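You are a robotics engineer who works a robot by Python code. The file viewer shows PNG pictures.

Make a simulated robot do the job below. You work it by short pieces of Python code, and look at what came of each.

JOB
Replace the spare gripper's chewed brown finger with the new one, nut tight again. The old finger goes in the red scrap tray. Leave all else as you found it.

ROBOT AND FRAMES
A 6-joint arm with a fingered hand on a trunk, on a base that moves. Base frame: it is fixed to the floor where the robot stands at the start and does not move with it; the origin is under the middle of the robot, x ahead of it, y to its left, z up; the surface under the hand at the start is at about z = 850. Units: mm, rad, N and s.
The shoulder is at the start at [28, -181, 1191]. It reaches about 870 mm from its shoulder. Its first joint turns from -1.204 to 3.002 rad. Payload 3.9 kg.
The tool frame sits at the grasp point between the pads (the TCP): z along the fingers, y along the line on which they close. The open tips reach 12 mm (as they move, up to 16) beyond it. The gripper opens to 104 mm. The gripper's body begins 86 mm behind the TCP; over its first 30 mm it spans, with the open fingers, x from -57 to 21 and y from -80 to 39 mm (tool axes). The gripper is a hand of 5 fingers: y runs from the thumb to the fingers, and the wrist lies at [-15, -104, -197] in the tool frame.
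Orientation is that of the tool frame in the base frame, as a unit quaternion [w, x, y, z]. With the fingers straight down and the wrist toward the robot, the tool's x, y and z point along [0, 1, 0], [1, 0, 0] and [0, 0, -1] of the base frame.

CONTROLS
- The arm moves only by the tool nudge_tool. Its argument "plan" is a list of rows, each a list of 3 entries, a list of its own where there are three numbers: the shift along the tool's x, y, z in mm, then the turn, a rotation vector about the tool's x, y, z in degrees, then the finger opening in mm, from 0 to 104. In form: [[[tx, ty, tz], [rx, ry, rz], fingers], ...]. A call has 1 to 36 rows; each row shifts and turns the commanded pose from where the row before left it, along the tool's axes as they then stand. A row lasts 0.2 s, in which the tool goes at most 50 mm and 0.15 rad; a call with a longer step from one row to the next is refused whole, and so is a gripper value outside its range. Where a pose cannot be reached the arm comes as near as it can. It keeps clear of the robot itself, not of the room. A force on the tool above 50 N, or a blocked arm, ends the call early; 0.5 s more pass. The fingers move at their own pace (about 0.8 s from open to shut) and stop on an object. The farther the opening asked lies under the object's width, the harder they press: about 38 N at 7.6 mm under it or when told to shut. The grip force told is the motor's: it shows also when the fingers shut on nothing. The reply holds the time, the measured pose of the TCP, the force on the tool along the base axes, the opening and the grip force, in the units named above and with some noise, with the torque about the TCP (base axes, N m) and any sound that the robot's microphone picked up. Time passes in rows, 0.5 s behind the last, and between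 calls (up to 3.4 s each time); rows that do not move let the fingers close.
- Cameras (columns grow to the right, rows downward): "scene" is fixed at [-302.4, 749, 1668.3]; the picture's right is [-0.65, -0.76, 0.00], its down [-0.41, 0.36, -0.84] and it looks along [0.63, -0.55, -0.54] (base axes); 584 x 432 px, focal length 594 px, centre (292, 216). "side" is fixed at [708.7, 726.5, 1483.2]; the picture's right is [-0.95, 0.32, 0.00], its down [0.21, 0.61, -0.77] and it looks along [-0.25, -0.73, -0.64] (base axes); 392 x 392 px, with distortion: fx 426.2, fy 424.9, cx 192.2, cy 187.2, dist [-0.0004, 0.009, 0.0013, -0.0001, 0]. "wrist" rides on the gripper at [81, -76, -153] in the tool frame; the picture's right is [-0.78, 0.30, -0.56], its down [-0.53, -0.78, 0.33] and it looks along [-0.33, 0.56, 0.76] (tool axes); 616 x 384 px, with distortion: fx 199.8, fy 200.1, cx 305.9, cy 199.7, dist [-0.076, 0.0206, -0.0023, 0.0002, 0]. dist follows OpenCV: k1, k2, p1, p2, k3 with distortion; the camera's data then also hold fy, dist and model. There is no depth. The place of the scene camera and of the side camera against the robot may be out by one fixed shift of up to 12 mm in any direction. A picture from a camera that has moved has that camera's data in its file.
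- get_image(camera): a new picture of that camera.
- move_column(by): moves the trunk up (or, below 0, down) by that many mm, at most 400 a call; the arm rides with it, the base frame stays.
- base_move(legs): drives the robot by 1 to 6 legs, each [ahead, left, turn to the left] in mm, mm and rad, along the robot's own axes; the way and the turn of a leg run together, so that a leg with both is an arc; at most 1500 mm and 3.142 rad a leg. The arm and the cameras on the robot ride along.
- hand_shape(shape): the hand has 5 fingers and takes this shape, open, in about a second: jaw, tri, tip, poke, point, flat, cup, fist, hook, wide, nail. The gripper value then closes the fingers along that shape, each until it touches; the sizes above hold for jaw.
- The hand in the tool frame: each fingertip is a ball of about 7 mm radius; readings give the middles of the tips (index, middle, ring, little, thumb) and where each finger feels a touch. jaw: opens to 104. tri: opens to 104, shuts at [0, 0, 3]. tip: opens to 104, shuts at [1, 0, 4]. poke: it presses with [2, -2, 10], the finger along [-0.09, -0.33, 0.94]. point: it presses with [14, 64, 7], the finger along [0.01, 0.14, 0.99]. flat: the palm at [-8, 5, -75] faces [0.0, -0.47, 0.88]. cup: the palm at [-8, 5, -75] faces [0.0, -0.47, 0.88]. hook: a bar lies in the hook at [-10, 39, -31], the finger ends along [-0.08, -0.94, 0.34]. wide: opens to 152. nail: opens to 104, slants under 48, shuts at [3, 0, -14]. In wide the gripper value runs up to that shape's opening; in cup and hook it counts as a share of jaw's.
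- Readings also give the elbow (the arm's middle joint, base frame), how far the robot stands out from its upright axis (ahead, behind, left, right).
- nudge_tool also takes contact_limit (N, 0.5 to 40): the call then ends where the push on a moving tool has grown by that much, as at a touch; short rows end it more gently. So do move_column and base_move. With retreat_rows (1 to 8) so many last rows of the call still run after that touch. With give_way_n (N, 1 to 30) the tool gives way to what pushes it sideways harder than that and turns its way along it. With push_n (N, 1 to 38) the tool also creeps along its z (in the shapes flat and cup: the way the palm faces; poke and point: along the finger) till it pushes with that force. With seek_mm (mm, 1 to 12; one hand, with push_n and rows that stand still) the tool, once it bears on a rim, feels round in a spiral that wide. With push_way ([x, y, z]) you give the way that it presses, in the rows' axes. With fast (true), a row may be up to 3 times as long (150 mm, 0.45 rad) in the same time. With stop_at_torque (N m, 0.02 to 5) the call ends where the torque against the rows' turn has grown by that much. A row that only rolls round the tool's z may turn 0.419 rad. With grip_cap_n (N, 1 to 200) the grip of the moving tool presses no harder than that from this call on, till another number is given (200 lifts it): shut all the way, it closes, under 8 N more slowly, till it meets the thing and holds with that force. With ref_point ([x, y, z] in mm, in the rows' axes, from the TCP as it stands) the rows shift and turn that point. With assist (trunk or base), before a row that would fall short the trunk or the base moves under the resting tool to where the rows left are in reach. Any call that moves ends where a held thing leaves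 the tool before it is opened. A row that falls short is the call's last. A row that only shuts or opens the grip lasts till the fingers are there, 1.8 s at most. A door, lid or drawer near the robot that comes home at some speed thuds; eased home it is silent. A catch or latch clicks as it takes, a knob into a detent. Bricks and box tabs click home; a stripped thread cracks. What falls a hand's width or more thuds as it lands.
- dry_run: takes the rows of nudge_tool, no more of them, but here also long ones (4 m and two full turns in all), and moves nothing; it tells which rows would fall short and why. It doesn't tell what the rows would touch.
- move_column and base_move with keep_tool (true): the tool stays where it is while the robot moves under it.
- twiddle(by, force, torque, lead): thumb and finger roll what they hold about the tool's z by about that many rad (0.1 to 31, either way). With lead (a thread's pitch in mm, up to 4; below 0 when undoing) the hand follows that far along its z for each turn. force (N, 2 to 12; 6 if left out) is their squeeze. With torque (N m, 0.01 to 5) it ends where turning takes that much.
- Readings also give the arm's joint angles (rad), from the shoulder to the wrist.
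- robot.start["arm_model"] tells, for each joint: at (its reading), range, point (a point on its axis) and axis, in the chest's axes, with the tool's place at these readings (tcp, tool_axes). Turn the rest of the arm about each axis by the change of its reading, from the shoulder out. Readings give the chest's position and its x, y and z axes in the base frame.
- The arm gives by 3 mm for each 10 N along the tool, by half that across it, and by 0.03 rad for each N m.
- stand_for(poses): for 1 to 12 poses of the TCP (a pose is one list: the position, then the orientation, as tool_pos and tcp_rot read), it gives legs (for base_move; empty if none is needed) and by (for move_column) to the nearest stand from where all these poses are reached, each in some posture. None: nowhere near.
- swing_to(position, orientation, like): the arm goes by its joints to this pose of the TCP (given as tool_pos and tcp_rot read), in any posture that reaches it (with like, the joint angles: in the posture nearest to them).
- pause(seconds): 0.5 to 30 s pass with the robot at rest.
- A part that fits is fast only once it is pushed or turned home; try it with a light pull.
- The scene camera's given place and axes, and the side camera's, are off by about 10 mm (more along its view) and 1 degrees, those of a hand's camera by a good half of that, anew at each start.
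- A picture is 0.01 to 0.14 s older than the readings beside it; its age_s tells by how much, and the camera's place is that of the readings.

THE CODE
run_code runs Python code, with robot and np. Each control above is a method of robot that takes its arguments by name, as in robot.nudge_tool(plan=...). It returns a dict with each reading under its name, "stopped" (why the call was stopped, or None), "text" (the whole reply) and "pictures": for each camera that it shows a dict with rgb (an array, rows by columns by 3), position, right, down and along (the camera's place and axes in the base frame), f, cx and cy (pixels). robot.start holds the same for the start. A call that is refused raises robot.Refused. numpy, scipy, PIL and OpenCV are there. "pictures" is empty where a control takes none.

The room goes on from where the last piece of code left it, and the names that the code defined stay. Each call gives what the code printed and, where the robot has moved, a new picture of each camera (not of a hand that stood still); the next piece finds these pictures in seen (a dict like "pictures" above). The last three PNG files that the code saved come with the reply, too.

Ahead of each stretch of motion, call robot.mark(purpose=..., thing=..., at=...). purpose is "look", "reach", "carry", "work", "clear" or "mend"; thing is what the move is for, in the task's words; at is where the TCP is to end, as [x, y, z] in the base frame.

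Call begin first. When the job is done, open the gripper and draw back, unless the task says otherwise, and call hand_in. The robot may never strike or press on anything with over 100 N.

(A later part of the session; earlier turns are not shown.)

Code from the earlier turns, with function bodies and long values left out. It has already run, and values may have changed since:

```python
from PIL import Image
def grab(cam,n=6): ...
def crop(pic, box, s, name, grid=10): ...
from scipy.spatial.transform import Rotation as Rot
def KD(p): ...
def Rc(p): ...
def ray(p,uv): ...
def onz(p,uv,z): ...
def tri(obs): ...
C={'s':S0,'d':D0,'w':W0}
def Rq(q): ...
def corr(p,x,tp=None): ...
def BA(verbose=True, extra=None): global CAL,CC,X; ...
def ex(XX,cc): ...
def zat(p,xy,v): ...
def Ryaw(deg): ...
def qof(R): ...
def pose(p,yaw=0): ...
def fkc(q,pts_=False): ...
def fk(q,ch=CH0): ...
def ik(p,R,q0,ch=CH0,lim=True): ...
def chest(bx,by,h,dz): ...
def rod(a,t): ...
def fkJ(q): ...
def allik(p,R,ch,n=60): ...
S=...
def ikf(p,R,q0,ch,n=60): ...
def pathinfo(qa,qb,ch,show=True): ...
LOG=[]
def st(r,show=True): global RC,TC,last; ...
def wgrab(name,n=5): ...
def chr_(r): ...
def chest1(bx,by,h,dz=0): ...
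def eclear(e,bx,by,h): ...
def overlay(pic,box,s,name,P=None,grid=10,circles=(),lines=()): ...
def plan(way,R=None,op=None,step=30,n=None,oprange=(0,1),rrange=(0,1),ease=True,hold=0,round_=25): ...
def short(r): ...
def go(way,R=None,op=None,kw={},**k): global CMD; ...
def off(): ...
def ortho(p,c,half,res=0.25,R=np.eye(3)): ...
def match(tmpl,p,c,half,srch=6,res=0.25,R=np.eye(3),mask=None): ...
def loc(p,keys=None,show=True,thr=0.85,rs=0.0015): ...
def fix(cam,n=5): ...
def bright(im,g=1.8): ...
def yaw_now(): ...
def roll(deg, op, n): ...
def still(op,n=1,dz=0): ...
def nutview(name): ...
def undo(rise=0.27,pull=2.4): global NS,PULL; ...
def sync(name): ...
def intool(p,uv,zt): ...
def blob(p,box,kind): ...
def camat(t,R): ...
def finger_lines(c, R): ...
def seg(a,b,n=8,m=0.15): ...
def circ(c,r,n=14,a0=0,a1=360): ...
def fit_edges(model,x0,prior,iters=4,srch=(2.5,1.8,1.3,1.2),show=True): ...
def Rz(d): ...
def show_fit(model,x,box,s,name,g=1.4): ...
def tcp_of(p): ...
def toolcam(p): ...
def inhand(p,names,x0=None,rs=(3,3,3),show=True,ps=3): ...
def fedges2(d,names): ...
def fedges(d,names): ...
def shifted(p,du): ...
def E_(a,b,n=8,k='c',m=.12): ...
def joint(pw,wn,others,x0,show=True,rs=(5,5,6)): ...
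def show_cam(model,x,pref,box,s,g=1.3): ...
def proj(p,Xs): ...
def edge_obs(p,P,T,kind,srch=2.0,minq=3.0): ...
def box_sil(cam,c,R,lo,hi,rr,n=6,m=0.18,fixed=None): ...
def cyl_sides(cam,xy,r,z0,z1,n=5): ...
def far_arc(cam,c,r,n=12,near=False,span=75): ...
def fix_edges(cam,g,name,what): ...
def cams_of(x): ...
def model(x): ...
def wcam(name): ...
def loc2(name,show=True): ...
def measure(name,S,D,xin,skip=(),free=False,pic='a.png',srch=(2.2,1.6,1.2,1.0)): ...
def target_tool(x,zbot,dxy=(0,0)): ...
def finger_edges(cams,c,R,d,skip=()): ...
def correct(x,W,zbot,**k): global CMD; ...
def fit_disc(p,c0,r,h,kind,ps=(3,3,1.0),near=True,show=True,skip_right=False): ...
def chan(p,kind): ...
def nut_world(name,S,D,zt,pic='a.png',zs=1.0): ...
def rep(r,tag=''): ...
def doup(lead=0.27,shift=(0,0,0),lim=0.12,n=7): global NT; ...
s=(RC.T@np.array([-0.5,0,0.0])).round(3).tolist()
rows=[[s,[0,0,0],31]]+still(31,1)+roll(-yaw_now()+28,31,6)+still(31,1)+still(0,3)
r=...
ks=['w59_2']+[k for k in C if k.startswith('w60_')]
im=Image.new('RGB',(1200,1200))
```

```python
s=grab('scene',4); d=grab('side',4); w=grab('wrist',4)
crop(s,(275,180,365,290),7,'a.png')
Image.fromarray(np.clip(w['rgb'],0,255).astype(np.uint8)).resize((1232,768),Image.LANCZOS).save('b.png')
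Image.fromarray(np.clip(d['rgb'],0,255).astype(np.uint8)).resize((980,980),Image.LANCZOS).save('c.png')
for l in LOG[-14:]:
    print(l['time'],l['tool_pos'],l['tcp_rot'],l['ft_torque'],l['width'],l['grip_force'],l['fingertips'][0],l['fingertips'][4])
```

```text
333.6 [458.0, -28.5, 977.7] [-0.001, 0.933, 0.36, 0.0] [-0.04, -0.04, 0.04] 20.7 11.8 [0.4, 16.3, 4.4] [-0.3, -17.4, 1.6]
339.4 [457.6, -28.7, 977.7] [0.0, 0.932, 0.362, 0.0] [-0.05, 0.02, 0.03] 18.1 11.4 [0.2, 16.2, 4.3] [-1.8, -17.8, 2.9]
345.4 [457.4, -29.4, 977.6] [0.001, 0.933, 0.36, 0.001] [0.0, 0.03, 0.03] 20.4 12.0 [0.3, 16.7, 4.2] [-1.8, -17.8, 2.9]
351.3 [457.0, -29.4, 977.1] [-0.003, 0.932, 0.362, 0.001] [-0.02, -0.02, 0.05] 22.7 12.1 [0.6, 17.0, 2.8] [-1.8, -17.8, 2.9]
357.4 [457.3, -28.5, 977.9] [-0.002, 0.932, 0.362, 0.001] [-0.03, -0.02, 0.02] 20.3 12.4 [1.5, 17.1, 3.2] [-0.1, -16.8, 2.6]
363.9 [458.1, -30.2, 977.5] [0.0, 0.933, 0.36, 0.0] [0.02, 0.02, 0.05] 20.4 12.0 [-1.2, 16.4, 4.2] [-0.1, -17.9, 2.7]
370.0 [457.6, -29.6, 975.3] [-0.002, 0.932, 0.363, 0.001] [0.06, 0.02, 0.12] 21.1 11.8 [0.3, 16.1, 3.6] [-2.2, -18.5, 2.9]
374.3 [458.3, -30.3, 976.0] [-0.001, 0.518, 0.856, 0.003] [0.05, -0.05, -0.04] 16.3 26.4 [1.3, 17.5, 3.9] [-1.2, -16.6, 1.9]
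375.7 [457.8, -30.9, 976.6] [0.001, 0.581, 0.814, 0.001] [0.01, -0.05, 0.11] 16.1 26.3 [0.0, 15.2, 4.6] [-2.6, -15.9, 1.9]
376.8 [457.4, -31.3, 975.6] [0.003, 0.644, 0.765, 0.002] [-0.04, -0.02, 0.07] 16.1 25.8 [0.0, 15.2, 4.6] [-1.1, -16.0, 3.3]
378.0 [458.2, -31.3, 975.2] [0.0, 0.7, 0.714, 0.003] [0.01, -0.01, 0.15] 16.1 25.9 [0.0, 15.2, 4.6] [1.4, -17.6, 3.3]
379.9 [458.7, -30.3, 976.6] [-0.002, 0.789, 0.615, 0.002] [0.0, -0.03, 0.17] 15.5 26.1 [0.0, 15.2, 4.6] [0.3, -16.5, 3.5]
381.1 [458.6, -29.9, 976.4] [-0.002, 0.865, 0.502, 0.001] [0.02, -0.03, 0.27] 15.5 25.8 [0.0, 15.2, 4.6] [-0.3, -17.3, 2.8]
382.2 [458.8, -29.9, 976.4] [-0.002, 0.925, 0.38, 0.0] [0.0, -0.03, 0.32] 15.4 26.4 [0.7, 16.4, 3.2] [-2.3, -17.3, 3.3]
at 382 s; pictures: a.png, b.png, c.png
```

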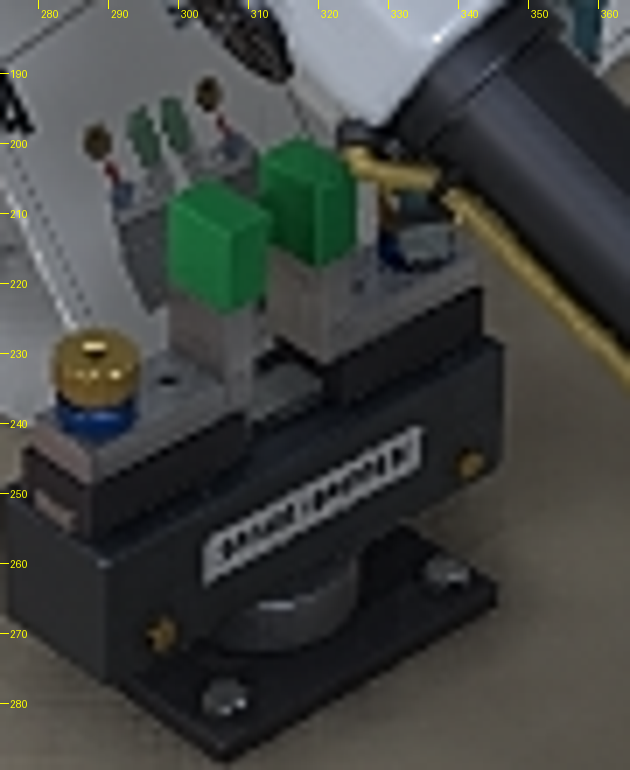

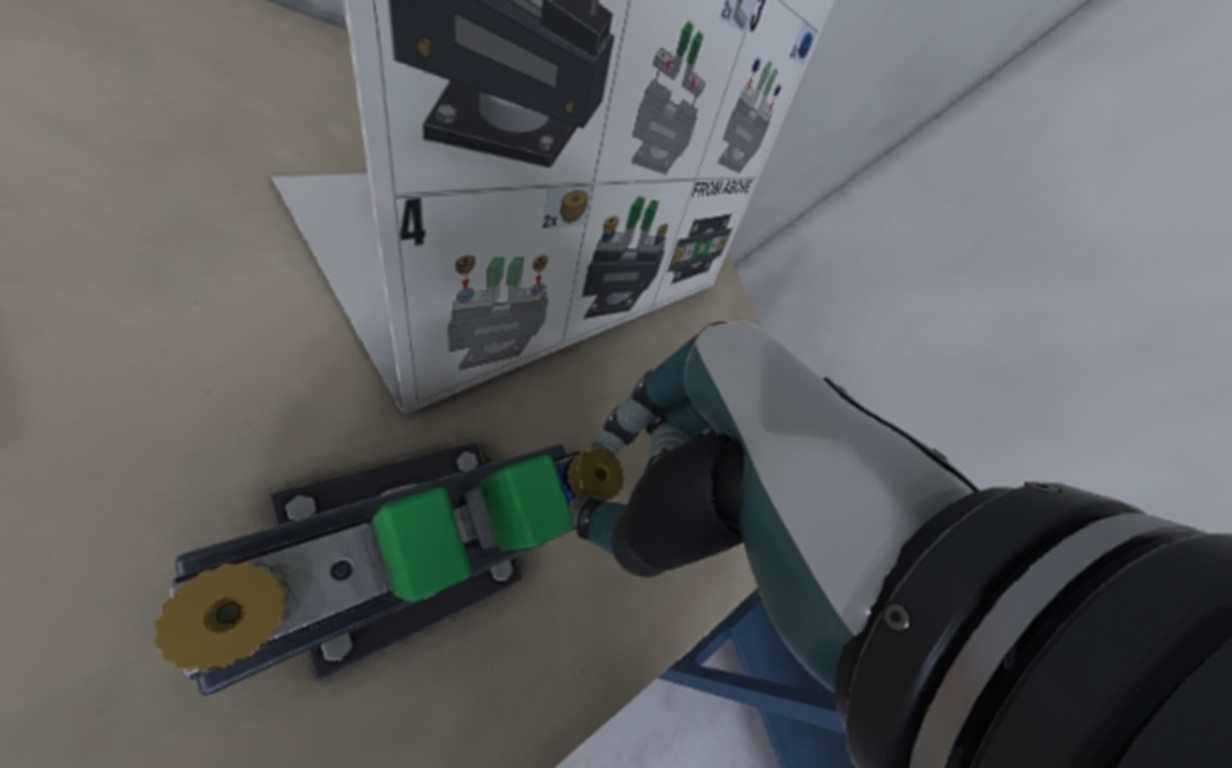

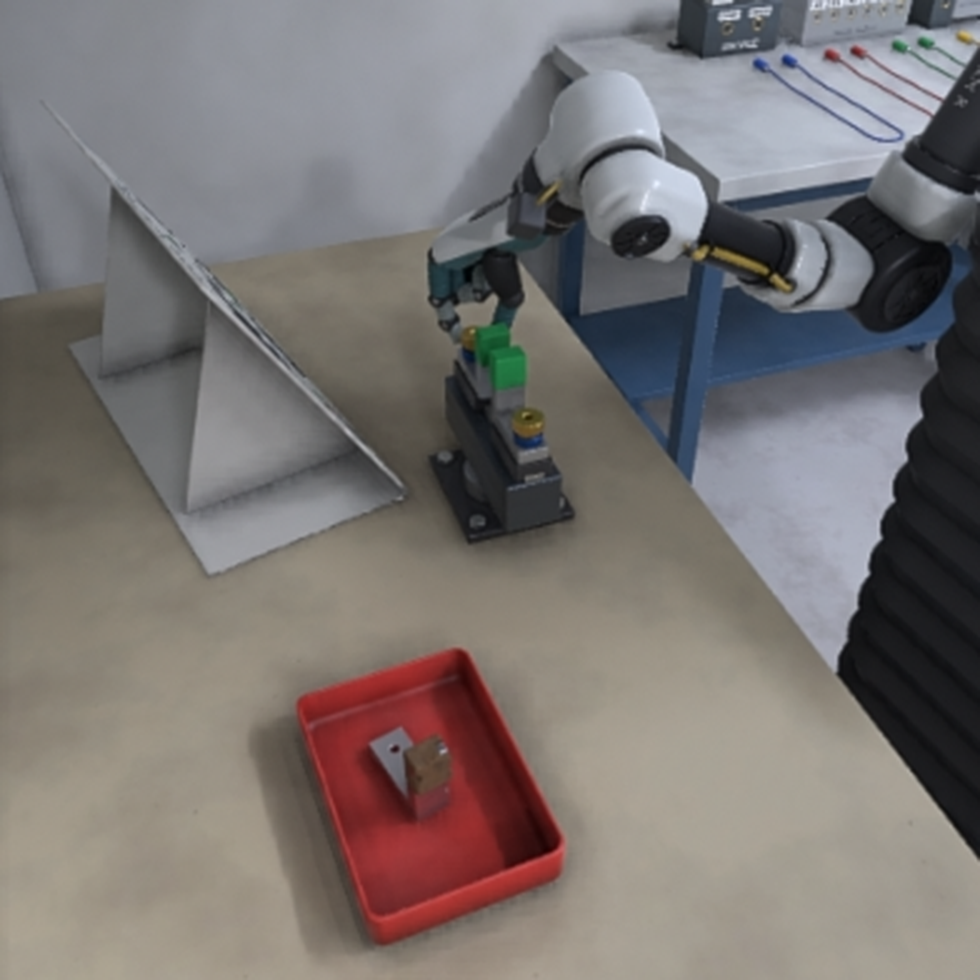

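```python
for i,l in enumerate(LOG):
    R_=Rq(l['tcp_rot']); yw=np.degrees(Rot.from_matrix(R_@Ryaw(0).T).as_rotvec())[2]
    ex=[x for x in l['text'].split('\n') if not x.startswith(('time','tool_pos','tcp_rot','ft_force:','ft_torque:','width','grip_force','shape','fingertips','joint angles','elbow','trunk','robot x','stands out','chest','touch','joints allow','mean force'))]
    print(i,l['time'],l['tool_pos'],round(yw),l['ft_torque'],l['width'],l['grip_force'],l['stopped'],ex)
```

```text
.03] 77.6 0.0 None ['fingers rolled: -4.573', 'strokes: 5']
11 94.2 [457.6, -26.3, 1000.1] 0 [-0.01, 0.0, 0.01] 36.8 0.0 None []
12 95.2 [457.5, -29.7, 978.1] 0 [0.04, -0.03, 0.01] 35.6 0.1 None []
13 113.4 [457.8, -30.7, 978.0] 54 [0.01, -0.02, 0.01] 32.2 0.0 None ['fingers rolled: -2.007', 'strokes: 2']
14 115.2 [458.5, -27.6, 979.3] -48 [-0.02, 0.02, 0.0] 31.0 0.1 None []
15 118.9 [458.7, -27.8, 979.0] 48 [0.02, -0.02, 0.01] 18.5 11.7 None []
16 119.8 [458.8, -28.0, 979.5] 48 [0.0, 0.0, -0.03] 18.5 11.8 None []
17 125.3 [459.8, -28.9, 980.4] 48 [0.01, -0.03, -0.02] 20.1 12.1 None []
18 130.3 [458.3, -29.8, 979.6] 48 [0.02, -0.03, -0.02] 19.8 11.7 None []
19 135.4 [458.3, -29.5, 979.6] 48 [0.03, -0.02, -0.03] 20.1 12.8 None []
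20 140.7 [458.6, -29.5, 979.6] 48 [0.05, -0.01, -0.05] 17.0 12.2 None []
21 146.0 [458.0, -29.3, 980.0] 48 [0.01, 0.03, -0.05] 18.7 11.4 None []
22 151.1 [458.8, -28.5, 981.0] 48 [0.01, -0.01, 0.0] 17.2 11.7 None []
23 156.4 [458.3, -30.2, 982.8] 48 [-0.01, -0.05, -0.02] 20.7 12.8 None []
24 161.5 [457.9, -29.7, 982.7] 48 [0.03, -0.03, -0.02] 18.2 11.8 None []
25 166.6 [458.2, -28.7, 983.2] 48 [0.05, 0.0, 0.0] 17.4 11.8 None []
26 171.7 [458.6, -29.6, 982.7] 48 [0.0, 0.0, -0.01] 21.8 12.2 None []
27 176.9 [458.4, -29.6, 983.2] 48 [0.0, 0.04, -0.01] 19.2 12.0 None []
28 182.4 [456.9, -29.5, 984.5] 48 [0.01, -0.01, -0.01] 19.8 12.6 None []
29 183.1 [457.6, -29.5, 994.6] 48 [-0.02, -0.01, 0.02] 19.8 12.6 None []
30 187.1 [440.1, -131.2, 873.2] 0 [0.04, 0.01, -0.04] 20.6 11.9 None []
31 189.3 [441.0, -131.6, 862.4] 0 [-0.01, -0.01, 0.02] 21.0 12.1 stopped in row 8: the force on the tool changed by as much as was asked; the commanded pose now lies on the row's line, as far along as the tool got ["stopped in row 8: the force on the tool changed by as much as was asked; the commanded pose now lies on the row's line, as far along as the tool got"]
32 190.6 [440.9, -131.4, 862.7] 0 [0.02, 0.02, 0.0] 37.4 0.2 None []
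33 193.4 [457.9, -29.2, 982.5] 0 [0.02, 0.04, 0.01] 37.4 0.0 None []
34 194.7 [458.8, -32.0, 965.4] 0 [0.02, -0.01, 0.0] 31.1 0.1 None []
35 196.3 [459.0, -31.9, 965.8] 0 [0.0, -0.05, -0.05] 20.1 3.8 None []
36 197.7 [458.6, -31.5, 985.2] 0 [-0.02, -0.02, 0.0] 21.3 4.3 None []
37 200.4 [438.7, -133.6, 885.8] 0 [-0.02, 0.0, -0.03] 20.8 4.4 None []
38 202.3 [438.7, -134.4, 873.4] 0 [-0.04, 0.01, 0.06] 20.8 3.7 None []
39 203.7 [439.6, -133.1, 872.3] 0 [0.0, 0.02, 0.0] 18.3 4.3 stopped in row 4: the force on the tool changed by as much as was asked; the commanded pose now lies on the row's line, as far along as the tool got ["stopped in row 4: the force on the tool changed by as much as was asked; the commanded pose now lies on the row's line, as far along as the tool got"]
40 205.2 [440.0, -132.3, 873.3] 0 [-0.01, 0.02, -0.02] 37.8 0.0 None []
41 208.4 [459.2, 18.1, 1025.0] 0 [-0.02, 0.02, 0.0] 39.7 0.0 None []
42 209.8 [455.8, 19.0, 991.7] 0 [-0.03, -0.02, 0.0] 39.5 0.0 None []
43 211.8 [456.2, 18.9, 991.4] 0 [-0.01, -0.02, -0.03] 19.0 30.2 None []
44 214.2 [458.5, 19.7, 1027.6] 0 [0.01, 0.01, 0.02] 19.0 29.9 None []
45 215.5 [474.6, 20.0, 1064.4] 0 [-0.02, -0.04, -0.01] 19.0 29.8 None []
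46 218.1 [572.4, 363.9, 1065.1] 35 [0.04, 0.02, 0.0] 18.7 29.8 None []
47 220.0 [613.0, 338.3, 905.8] 12 [0.01, 0.0, 0.0] 18.7 30.3 None []
48 221.7 [613.2, 337.4, 898.6] 12 [0.03, -0.02, -0.02] 18.9 29.8 stopped in row 6: the force on the tool changed by as much as was asked; the commanded pose now lies on the row's line, as far along as the tool got ["stopped in row 6: the force on the tool changed by as much as was asked; the commanded pose now lies on the row's line, as far along as the tool got"]
49 223.2 [613.1, 337.6, 899.0] 12 [-0.01, -0.02, -0.01] 42.3 0.0 None []
50 225.7 [757.9, 285.9, 942.7] 7 [-0.01, 0.02, 0.02] 42.3 0.0 None []
51 228.4 [786.5, 292.0, 894.0] 7 [0.04, 0.02, 0.01] 42.3 0.2 None []
52 229.3 [788.6, 293.8, 894.9] 7 [0.01, -0.02, 0.01] 29.8 0.2 None []
53 231.0 [788.4, 293.9, 894.4] 7 [-0.02, 0.0, -0.01] 18.8 32.6 None []
54 235.8 [539.5, 354.2, 1069.2] 36 [0.01, 0.02, 0.03] 19.1 32.0 None []
55 236.8 [539.6, 354.5, 1068.1] 36 [0.03, 0.02, 0.0] 19.0 20.7 None []
56 239.2 [443.3, 28.0, 1067.6] 0 [0.0, -0.01, -0.01] 20.9 20.1 None []
57 240.8 [457.3, 16.9, 1025.6] -1 [0.02, 0.01, -0.02] 21.4 20.2 None []
58 242.0 [457.3, 16.8, 1025.8] -1 [0.01, 0.01, 0.0] 20.1 12.5 None []
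59 243.3 [457.4, 18.7, 1023.3] 8 [0.01, 0.02, -0.03] 20.1 12.3 None []
60 244.4 [456.9, 17.5, 1022.0] 3 [-0.01, -0.01, -0.01] 20.1 12.2 None []
61 246.2 [458.1, 19.9, 1015.1] 3 [0.0, 0.01, -0.02] 20.4 12.3 None []
62 248.4 [456.0, 18.5, 1004.2] 1 [0.03, -0.02, -0.01] 20.4 11.8 None []
63 251.0 [457.4, 17.2, 990.4] 1 [0.02, 0.03, 0.0] 21.9 12.2 None []
64 251.9 [456.9, 17.1, 989.8] 1 [-0.01, -0.03, 0.01] 36.8 0.1 None []
65 255.5 [437.8, -131.2, 891.0] 0 [-0.01, -0.01, -0.01] 36.2 0.1 None []
66 256.9 [440.3, -130.9, 873.3] 0 [0.0, -0.01, -0.01] 30.0 0.2 None []
67 258.4 [440.4, -131.0, 873.4] 0 [0.04, 0.0, -0.02] 18.6 9.8 None []
68 261.3 [458.7, -30.2, 986.6] 0 [0.0, -0.03, 0.0] 18.4 10.2 None []
69 264.0 [459.5, -29.4, 964.8] 0 [0.0, -0.02, -0.01] 20.0 10.0 stopped in row 11: the force on the tool changed by as much as was asked; the commanded pose now lies on the row's line, as far along as the tool got ["stopped in row 11: the force on the tool changed by as much as was asked; the commanded pose now lies on the row's line, as far along as the tool got"]
70 265.4 [459.8, -29.2, 964.8] 0 [0.02, -0.01, 0.0] 35.3 0.2 None []
71 268.1 [440.4, -130.6, 880.2] 0 [0.01, 0.0, 0.0] 35.6 0.1 None []
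72 269.4 [437.8, -131.3, 862.7] 0 [0.0, 0.01, -0.02] 34.7 0.0 None []
73 270.7 [439.5, -133.3, 862.1] 0 [-0.01, 0.01, -0.02] 22.3 12.0 None []
74 273.7 [457.0, -29.3, 989.8] 0 [-0.01, -0.02, -0.02] 22.3 12.2 None []
75 275.9 [457.9, -29.7, 981.9] 0 [0.02, 0.03, -0.02] 22.0 11.8 stopped in row 9: the force on the tool changed by as much as was asked; the commanded pose now lies on the row's line, as far along as the tool got ["stopped in row 9: the force on the tool changed by as much as was asked; the commanded pose now lies on the row's line, as far along as the tool got"]
76 277.8 [458.8, -27.8, 981.4] -48 [0.01, 0.0, 0.01] 21.8 13.0 None []
77 283.1 [457.8, -30.4, 980.5] -48 [0.02, -0.02, 0.04] 21.0 11.7 None []
78 284.0 [456.8, -30.0, 982.7] -48 [-0.01, 0.01, 0.03] 20.9 12.1 None []
79 288.6 [456.3, -28.8, 979.9] -48 [-0.01, -0.01, 0.03] 22.3 11.7 None []
80 294.4 [458.1, -29.9, 978.8] -48 [-0.01, 0.03, 0.04] 21.2 12.1 None []
81 300.1 [458.1, -29.6, 979.1] -48 [-0.02, 0.03, 0.01] 19.5 12.2 None []
82 305.3 [458.6, -29.6, 979.1] -48 [-0.03, -0.02, 0.03] 17.1 12.0 None []
83 311.0 [458.4, -30.2, 979.8] -48 [0.01, -0.02, 0.06] 18.6 12.0 None []
84 317.0 [457.8, -31.2, 978.9] -48 [-0.03, 0.0, 0.05] 21.3 12.2 None []
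85 322.3 [458.8, -29.2, 979.4] -48 [-0.02, 0.0, 0.03] 21.1 12.0 None []
86 327.7 [457.6, -29.0, 977.8] -48 [-0.04, -0.01, 0.04] 21.5 12.0 None []
87 333.6 [458.0, -28.5, 977.7] -48 [-0.04, -0.04, 0.04] 20.7 11.8 None []
88 339.4 [457.6, -28.7, 977.7] -48 [-0.05, 0.02, 0.03] 18.1 11.4 None []
89 345.4 [457.4, -29.4, 977.6] -48 [0.0, 0.03, 0.03] 20.4 12.0 None []
90 351.3 [457.0, -29.4, 977.1] -48 [-0.02, -0.02, 0.05] 22.7 12.1 None []
91 357.4 [457.3, -28.5, 977.9] -48 [-0.03, -0.02, 0.02] 20.3 12.4 None []
92 363.9 [458.1, -30.2, 977.5] -48 [0.02, 0.02, 0.05] 20.4 12.0 None []
93 370.0 [457.6, -29.6, 975.3] -47 [0.06, 0.02, 0.12] 21.1 11.8 None []
94 374.3 [458.3, -30.3, 976.0] 28 [0.05, -0.05, -0.04] 16.3 26.4 None []
95 375.7 [457.8, -30.9, 976.6] 19 [0.01, -0.05, 0.11] 16.1 26.3 None []
96 376.8 [457.4, -31.3, 975.6] 10 [-0.04, -0.02, 0.07] 16.1 25.8 None []
97 378.0 [458.2, -31.3, 975.2] 1 [0.01, -0.01, 0.15] 16.1 25.9 None []
98 379.9 [458.7, -30.3, 976.6] -14 [0.0, -0.03, 0.17] 15.5 26.1 None []
99 381.1 [458.6, -29.9, 976.4] -30 [0.02, -0.03, 0.27] 15.5 25.8 None []
100 382.2 [458.8, -29.9, 976.4] -45 [0.0, -0.03, 0.32] 15.4 26.4 None []
at 382 s; pictures: none, as the robot has not moved
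```

```python
robot.mark(purpose='work',thing='nut',at=[458.3,-29.9,976.4])
r=st(robot.nudge_tool(plan=still(31,2)+roll(-yaw_now()+28,31,6)+still(31,1)+still(0,3),grip_cap_n=28),False); rep(r,'regrip'); print(r['fingertips'][0],r['fingertips'][4])
wa=grab('wrist',4)
r=st(robot.nudge_tool(plan=roll(-66,0,14)+still(0,2),stop_at_torque=0.48),False); rep(r,'turn'); print(r['fingertips'][0],r['fingertips'][4]); print(r['text'])
wb=grab('wrist',4)
im=Image.new('RGB',(1440,720))
for i,p in enumerate((wa,wb)):
    a=np.clip(255*(np.clip(p['rgb'],0,255)/255.)**(1/1.5),0,255).astype(np.uint8)
    im.paste(Image.fromarray(a).crop((265,205,325,265)).resize((720,720),Image.LANCZOS),(720*i,0))
im.save('a.png')
```

```text
regrip t 386.8 [458.8 -30.8 976.5] yaw 27.5 mF [0.4, 0.04, 0.08] T [-0.01, -0.03, -0.01] w 18.8 g 27.7 [[1.3, 12.4, 3.8], None, None, None, [0.1, -12.3, 2.8]] []
[-0.7, 17.0, 3.7] [0.5, -16.5, 1.3]
turn t 390.4 [458.9 -38.8 977.2] yaw -39.0 mF [3.36, -22.87, -0.16] T [-0.03, -0.01, -0.11] w 8.0 g 28.4 [[0.9, 6.1, 2.1], None, None, None, None] []
[0.9, 8.5, 2.7] [-5.1, 6.7, -5.6]
time: 390.4
tool_pos: [458.9, -38.8, 977.2]
tcp_rot: [0.007, 0.903, 0.431, -0.002]
ft_force: [5.0, -23.9, -0.9]
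mean force: [3.36, -22.87, -0.16]
ft_torque: [-0.03, -0.01, -0.11]
width: 8.0
grip_force: 28.4
shape: tip
fingertips: [[0.9, 8.5, 2.7], [-7.8, -2.5, -59.0], [-25.4, -5.0, -66.2], [-36.8, -6.1, -71.5], [-5.1, 6.7, -5.6]]
touch: [[0.9, 6.1, 2.1], -, -, -, -]
joint angles: [0.208, 0.168, 0.0, 1.899, -0.312, -1.639, 0.721]
elbow: [100.3, 32.9, 1024.7]
joints allow a turn about the tool's z of: [0.873, -2.443]
trunk travel left (down, up): [-439.0, 18.0]
robot x, y, heading: [-43.2, 251.4, 0.136]
stands out: [497.0, 291.0, 284.0, 415.0]
chest position: [-67.0, 239.0, 1336.1]
chest axes: [[0.9906, 0.1365, -0.0024], [-0.1365, 0.9906, 0.0072], [0.0034, -0.0068, 1.0]]
at 390 s; pictures: scene, wrist, side, a.png
```

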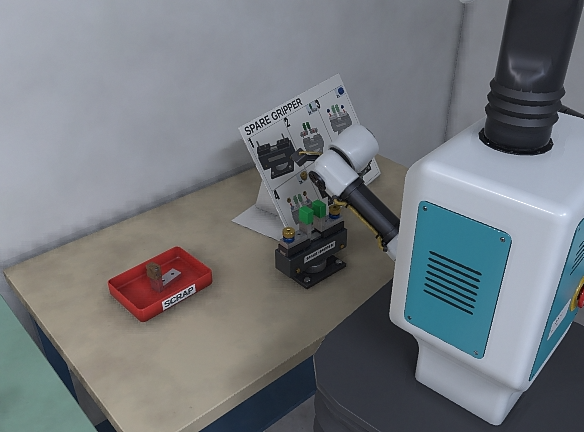

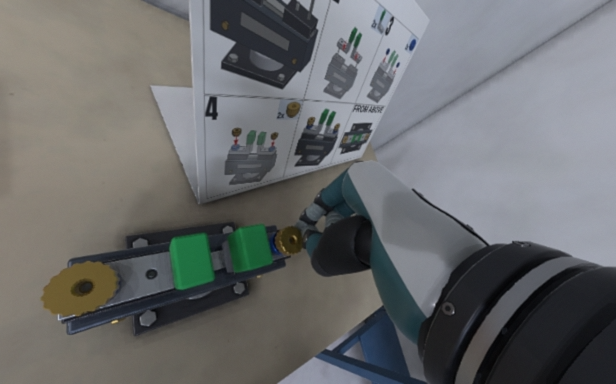

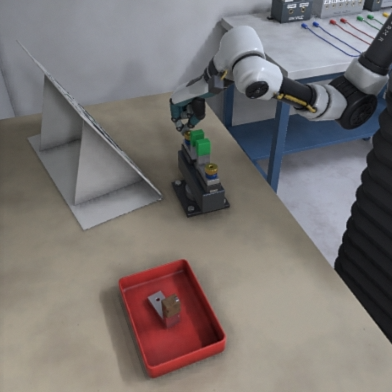

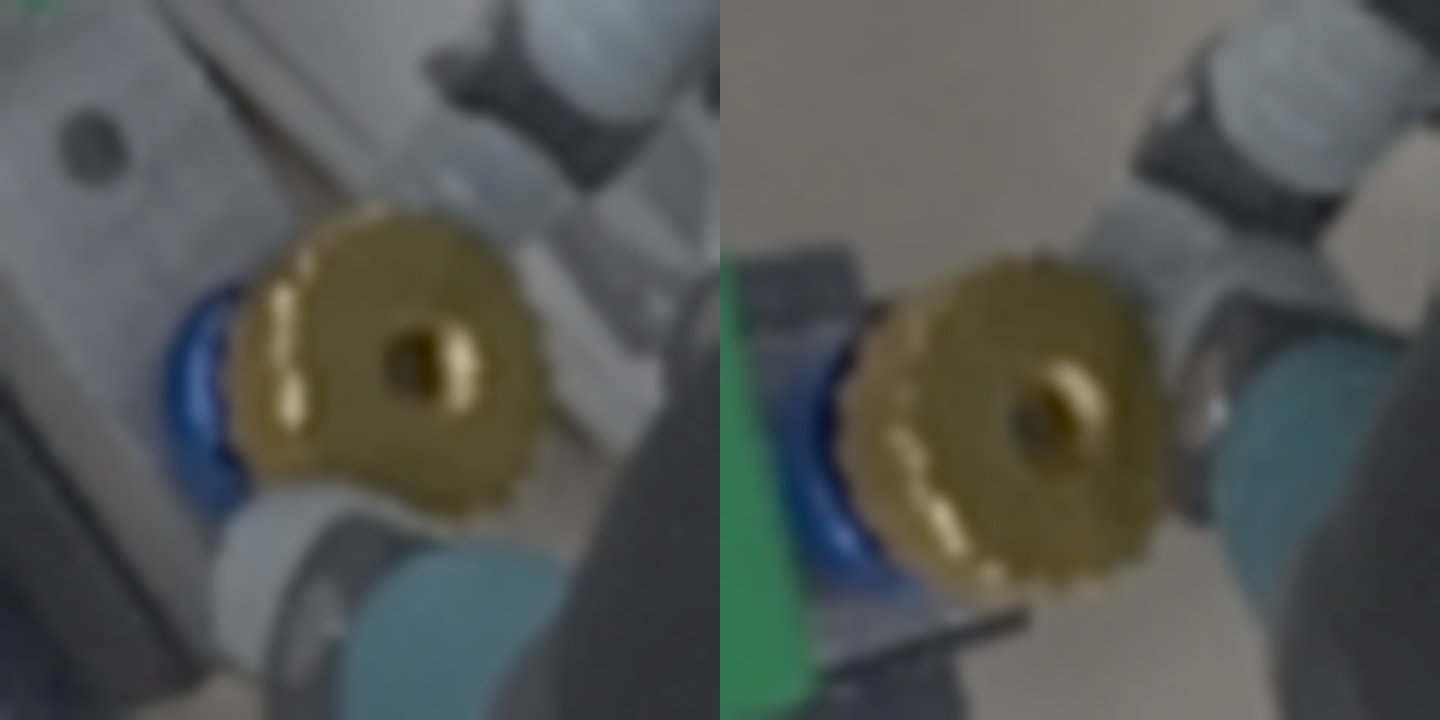

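```python
print(list(C.keys()))
for i,l in enumerate(LOG[:12]):
    R_=Rq(l['tcp_rot']); yw=np.degrees(Rot.from_matrix(R_@Ryaw(0).T).as_rotvec())[2]
    ex=[x for x in l['text'].split('\n') if not x.startswith(('time','tool_pos','tcp_rot','ft_force:','ft_torque:','width','grip_force','shape','fingertips','joint angles','elbow','trunk','robot x','stands out','chest','touch','joints allow','mean force'))]
    print(i,l['time'],l['tool_pos'],round(yw),l['ft_torque'],l['width'],l['grip_force'],l['stopped'],ex)
s=grab('scene',4); d=grab('side',4)
crop(s,(305,175,365,245),12,'a.png'); crop(d,(160,100,230,170),12,'b.png')
```

```text
['s', 'd', 'w', 'w1', 'w2', 'w3', 'w4', 'w5', 'w6', 'w7', 'w8', 'w9', 'w10', 'w11', 'w12', 'w13', 'w14', 'w15', 'w16', 'w17', 'w18', 'w19', 'w20', 'w21', 'w22', 'w23', 'w24', 'w25', 'w26', 'w27', 'w28', 'w29', 'w30', 'w31', 'w32', 'w33', 'w34', 'w35', 'w36', 'w37', 'w38', 'w39', 'w40', 'w41', 'w42', 'w43', 'w44', 'w45', 'w46', 'w47', 'w48', 'w49', 'w50', 'w51', 'w52', 'w53', 'w54', 'w55', 'w56', 'w57', 'w58', 'w59_0', 'w59_1', 'w59_2', 'w60_0', 'w60_1', 'w60_2']
0 2.4 [504.1, -56.0, 1134.6] 0 [0.0, 0.01, -0.02] 103.5 0.2 None []
1 4.9 [462.9, 200.1, 1136.4] 0 [-0.01, 0.01, -0.01] 103.5 0.1 None ['the upper arm leant on something, up to 12 N']
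2 8.5 [502.1, 17.8, 1526.1] 13 [-0.01, -0.01, 0.0] 103.6 0.1 None []
3 9.7 [528.8, 94.5, 1525.0] -13 [-0.02, 0.03, 0.01] 103.6 0.0 None []
4 13.7 [455.4, -25.3, 1065.8] 0 [0.01, -0.02, 0.02] 103.6 0.1 None []
5 14.6 [455.0, -25.6, 1065.6] 0 [-0.01, 0.0, 0.02] 103.6 0.1 None []
6 16.0 [455.9, -25.6, 995.2] 0 [0.0, 0.0, 0.0] 42.9 0.1 None []
7 17.2 [457.2, -28.4, 975.4] 0 [0.0, -0.03, 0.01] 35.1 0.1 None []
8 19.5 [457.4, -28.6, 975.5] 0 [-0.01, 0.0, -0.03] 20.2 3.0 None []
9 20.3 [456.9, -30.8, 974.7] 0 [0.03, 0.01, 0.02] 20.9 7.4 None []
10 88.8 [455.7, -41.4, 976.3] 105 [0.09, 0.02, 0.03] 77.6 0.0 None ['fingers rolled: -4.573', 'strokes: 5']
11 94.2 [457.6, -26.3, 1000.1] 0 [-0.01, 0.0, 0.01] 36.8 0.0 None []
at 390 s; pictures: a.png, b.png
```

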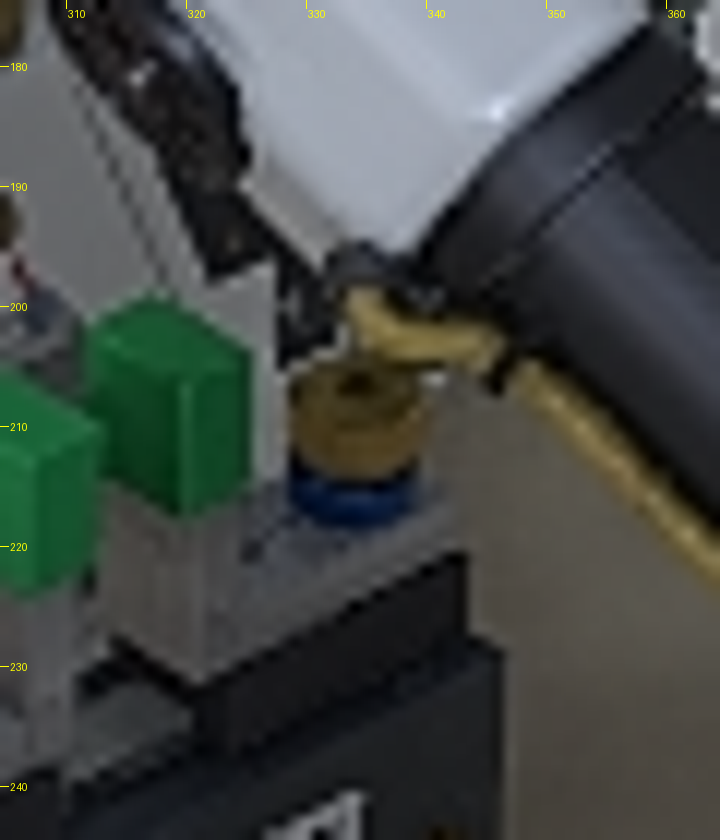

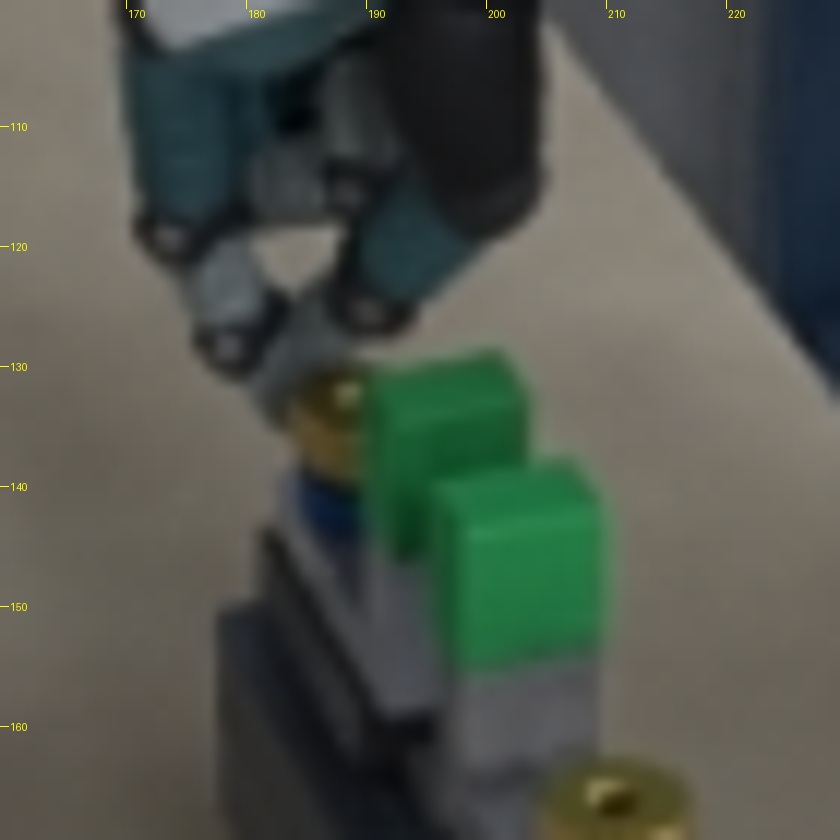

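```python
robot.mark(purpose='mend',thing='nut',at=[457.7,-29.8,993])
CMD=[np.array([458.8,-30.8,976.5]),Ryaw(-38.7),0.0]
rows,end=plan([[460,-44,978],[459.5,-43,993],[457.7,-29.8,993]],R=Ryaw(10),op=33,n=14,oprange=(0.45,0.85),rrange=(0.45,1),round_=7)
for q in rows: print(q)
r=go([[460,-44,978],[459.5,-43,993],[457.7,-29.8,993]],R=Ryaw(10),op=33,n=14,oprange=(0.45,0.85),rrange=(0.45,1),round_=7)
S=fix('scene',8); D=fix('side',8); wgrab('w61',6)
crop(S,(305,175,365,245),12,'a.png'); crop(D,(160,100,230,170),12,'b.png')
```

```text
[[-0.385, 0.37, -0.06], [0.0, 0.0, 0.0], 0.0]
[[-1.078, 1.037, -0.169], [0.0, 0.0, 0.0], 0.0]
[[-1.655, 1.592, -0.26], [0.0, 0.0, 0.0], 0.0]
[[-2.114, 2.033, -0.364], [0.0, 0.0, 0.0], 0.0]
[[-2.308, 2.188, -1.224], [0.0, 0.0, 0.0], 0.0]
[[-1.541, 1.377, -3.058], [0.0, 0.0, 0.0], 0.0]
[[-0.236, 0.082, -3.896], [0.0, 0.0, -4.427], 4.12]
[[0.522, -0.594, -3.822], [0.0, 0.0, -9.422], 12.9]
[[2.031, -1.378, -2.761], [0.0, 0.0, -9.035], 21.32]
[[3.017, -1.339, -0.853], [0.0, 0.0, -8.261], 29.02]
[[2.85, -0.782, -0.032], [0.0, 0.0, -7.099], 33.0]
[[2.288, -0.33, 0.0], [0.0, 0.0, -5.55], 33.0]
[[1.503, -0.07, 0.0], [0.0, 0.0, -3.614], 33.0]
[[0.537, 0.009, 0.0], [0.0, 0.0, -1.291], 33.0]
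Traceback (most recent call last):
  File "code94", line 5, in <module>
    r=go([[460,-44,978],[459.5,-43,993],[457.7,-29.8,993]],R=Ryaw(10),op=33,n=14,oprange=(0.45,0.85),rrange=(0.45,1),round_=7)
  File "code24", line 37, in go
    r=st(robot.nudge_tool(plan=rows,**kw),False); short(r)
         ~~~~~~~~~~~~~~~~^^^^^^^^^^^^^^^^
Refused: row 8 steps farther than a row can; nothing moved
at 390 s; pictures: scene, wrist, side
```

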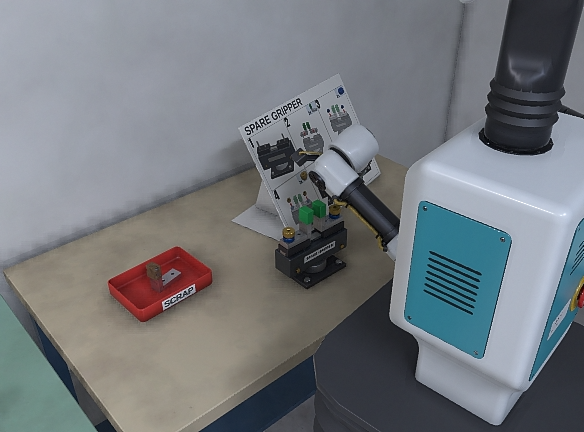

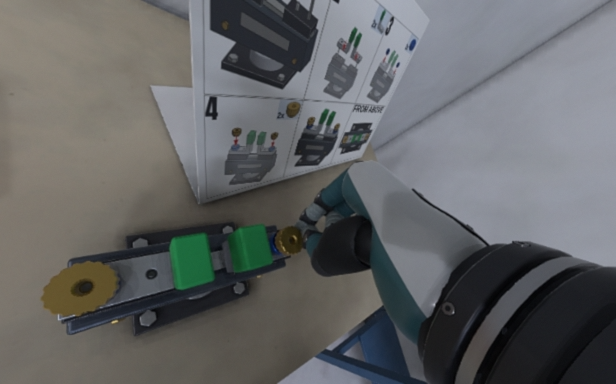

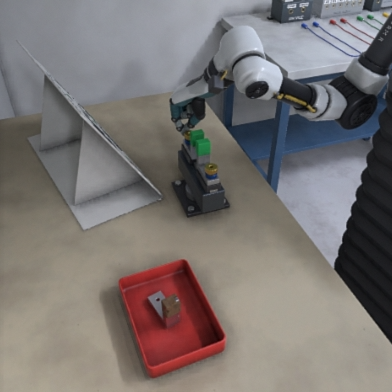

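```python
robot.mark(purpose='mend',thing='nut',at=[457.7,-29.8,993])
CMD=[np.array([458.8,-30.8,976.5]),Ryaw(-38.7),0.0]
r=go([[460,-44,978],[459.5,-43,993],[457.7,-29.8,993]],R=Ryaw(0),op=33,n=14,oprange=(0.5,0.85),rrange=(0.45,1),round_=7)
S=fix('scene',8); D=fix('side',8); wgrab('w61',6)
crop(S,(305,175,365,245),12,'a.png'); crop(D,(160,100,230,170),12,'b.png')
```

```text
t 391.9 stop: stopped in row 6: the held thing left the tool; the commanded pose is now the measured one | pos [461.3 -45.2 978.1] rot [ -0.83  -0.33 -39.18] F [7.7, -11.5, -4.6] T [-0.02, -0.02, -0.04] w 3.9 g 27.9 tips [2.5, 1.6, 2.0] [-5.1, 8.5, -6.0]
   > touch: [[2.4, 0.9, -1.0], -, -, -, -]
   > joints allow a turn about the tool's z of: [0.873, -2.443]
   > stopped in row 6: the held thing left the tool; the commanded pose is now the measured one
at 392 s; pictures: scene, wrist, side, a.png, b.png
```

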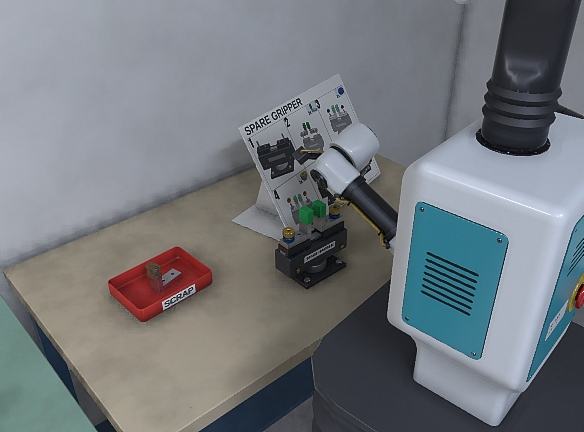

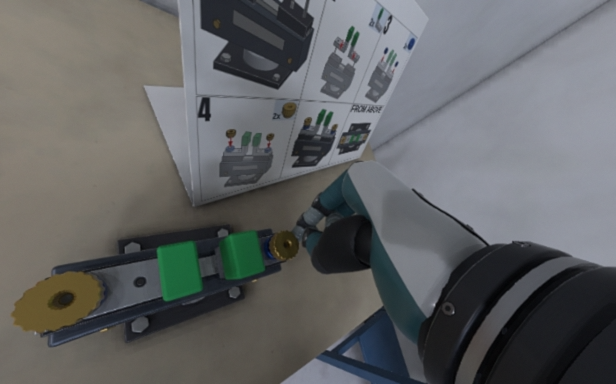

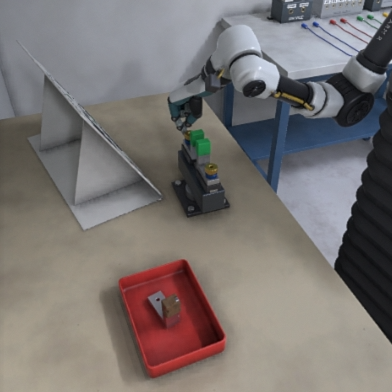

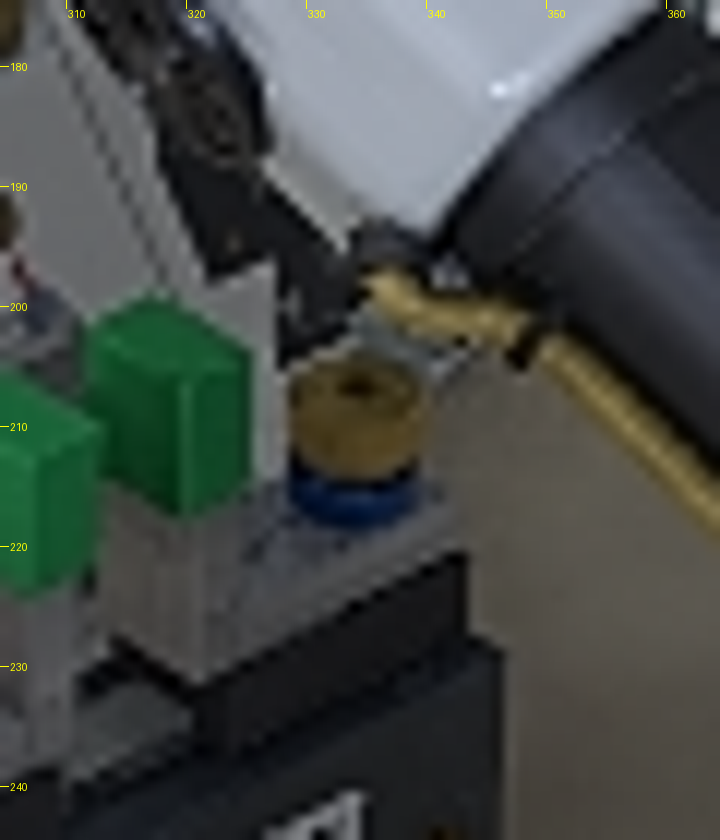

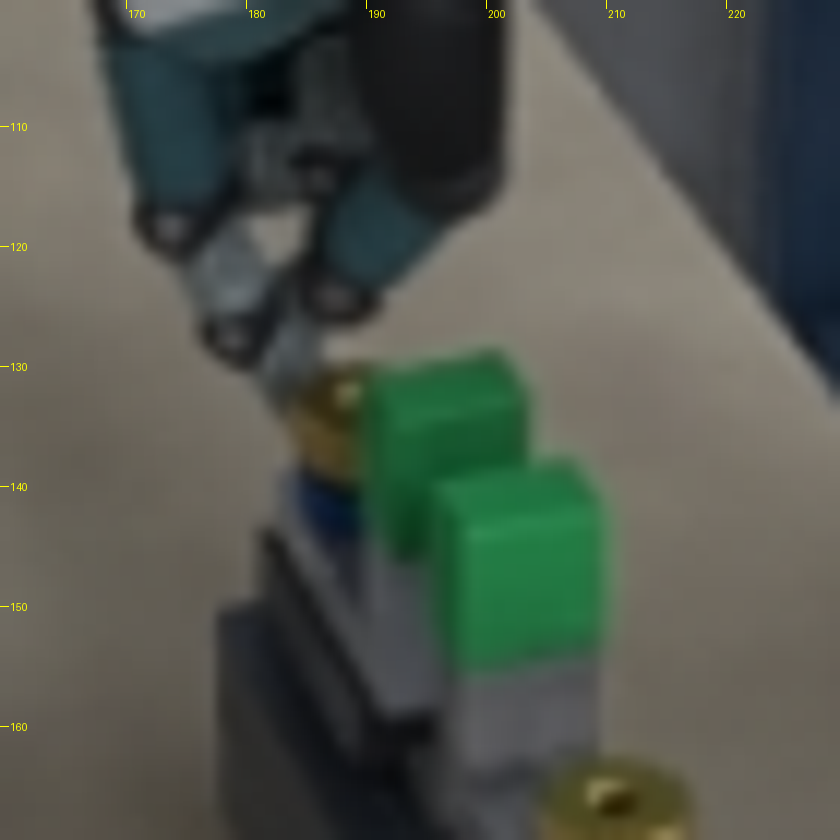

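```python
robot.mark(purpose='mend',thing='nut',at=[457.7,-29.8,993])
CMD=[TC.copy(),RC.copy(),0.0]
r=go([[464,-50,981],[462,-46,994],[457.7,-29.8,993]],R=Ryaw(0),op=33,n=13,oprange=(0.42,0.8),rrange=(0.35,1),round_=7,kw=dict(grip_cap_n=10))
S=fix('scene',8); D=fix('side',8); wgrab('w62',6)
crop(S,(305,175,365,245),12,'a.png'); crop(D,(160,100,230,170),12,'b.png')
```

```text
t 394.8 stop: None | pos [456.3 -25.5 994.1] rot [ 0.16 -0.16  0.16] F [0.1, -0.3, 0.1] T [-0.03, -0.03, 0.0] w 31.1 g 0.1 tips [-0.2, 23.6, 4.5] [-0.1, -24.2, 2.9]
   > joints allow a turn about the tool's z of: [1.571, -1.745]
at 395 s; pictures: scene, wrist, side, a.png, b.png
```

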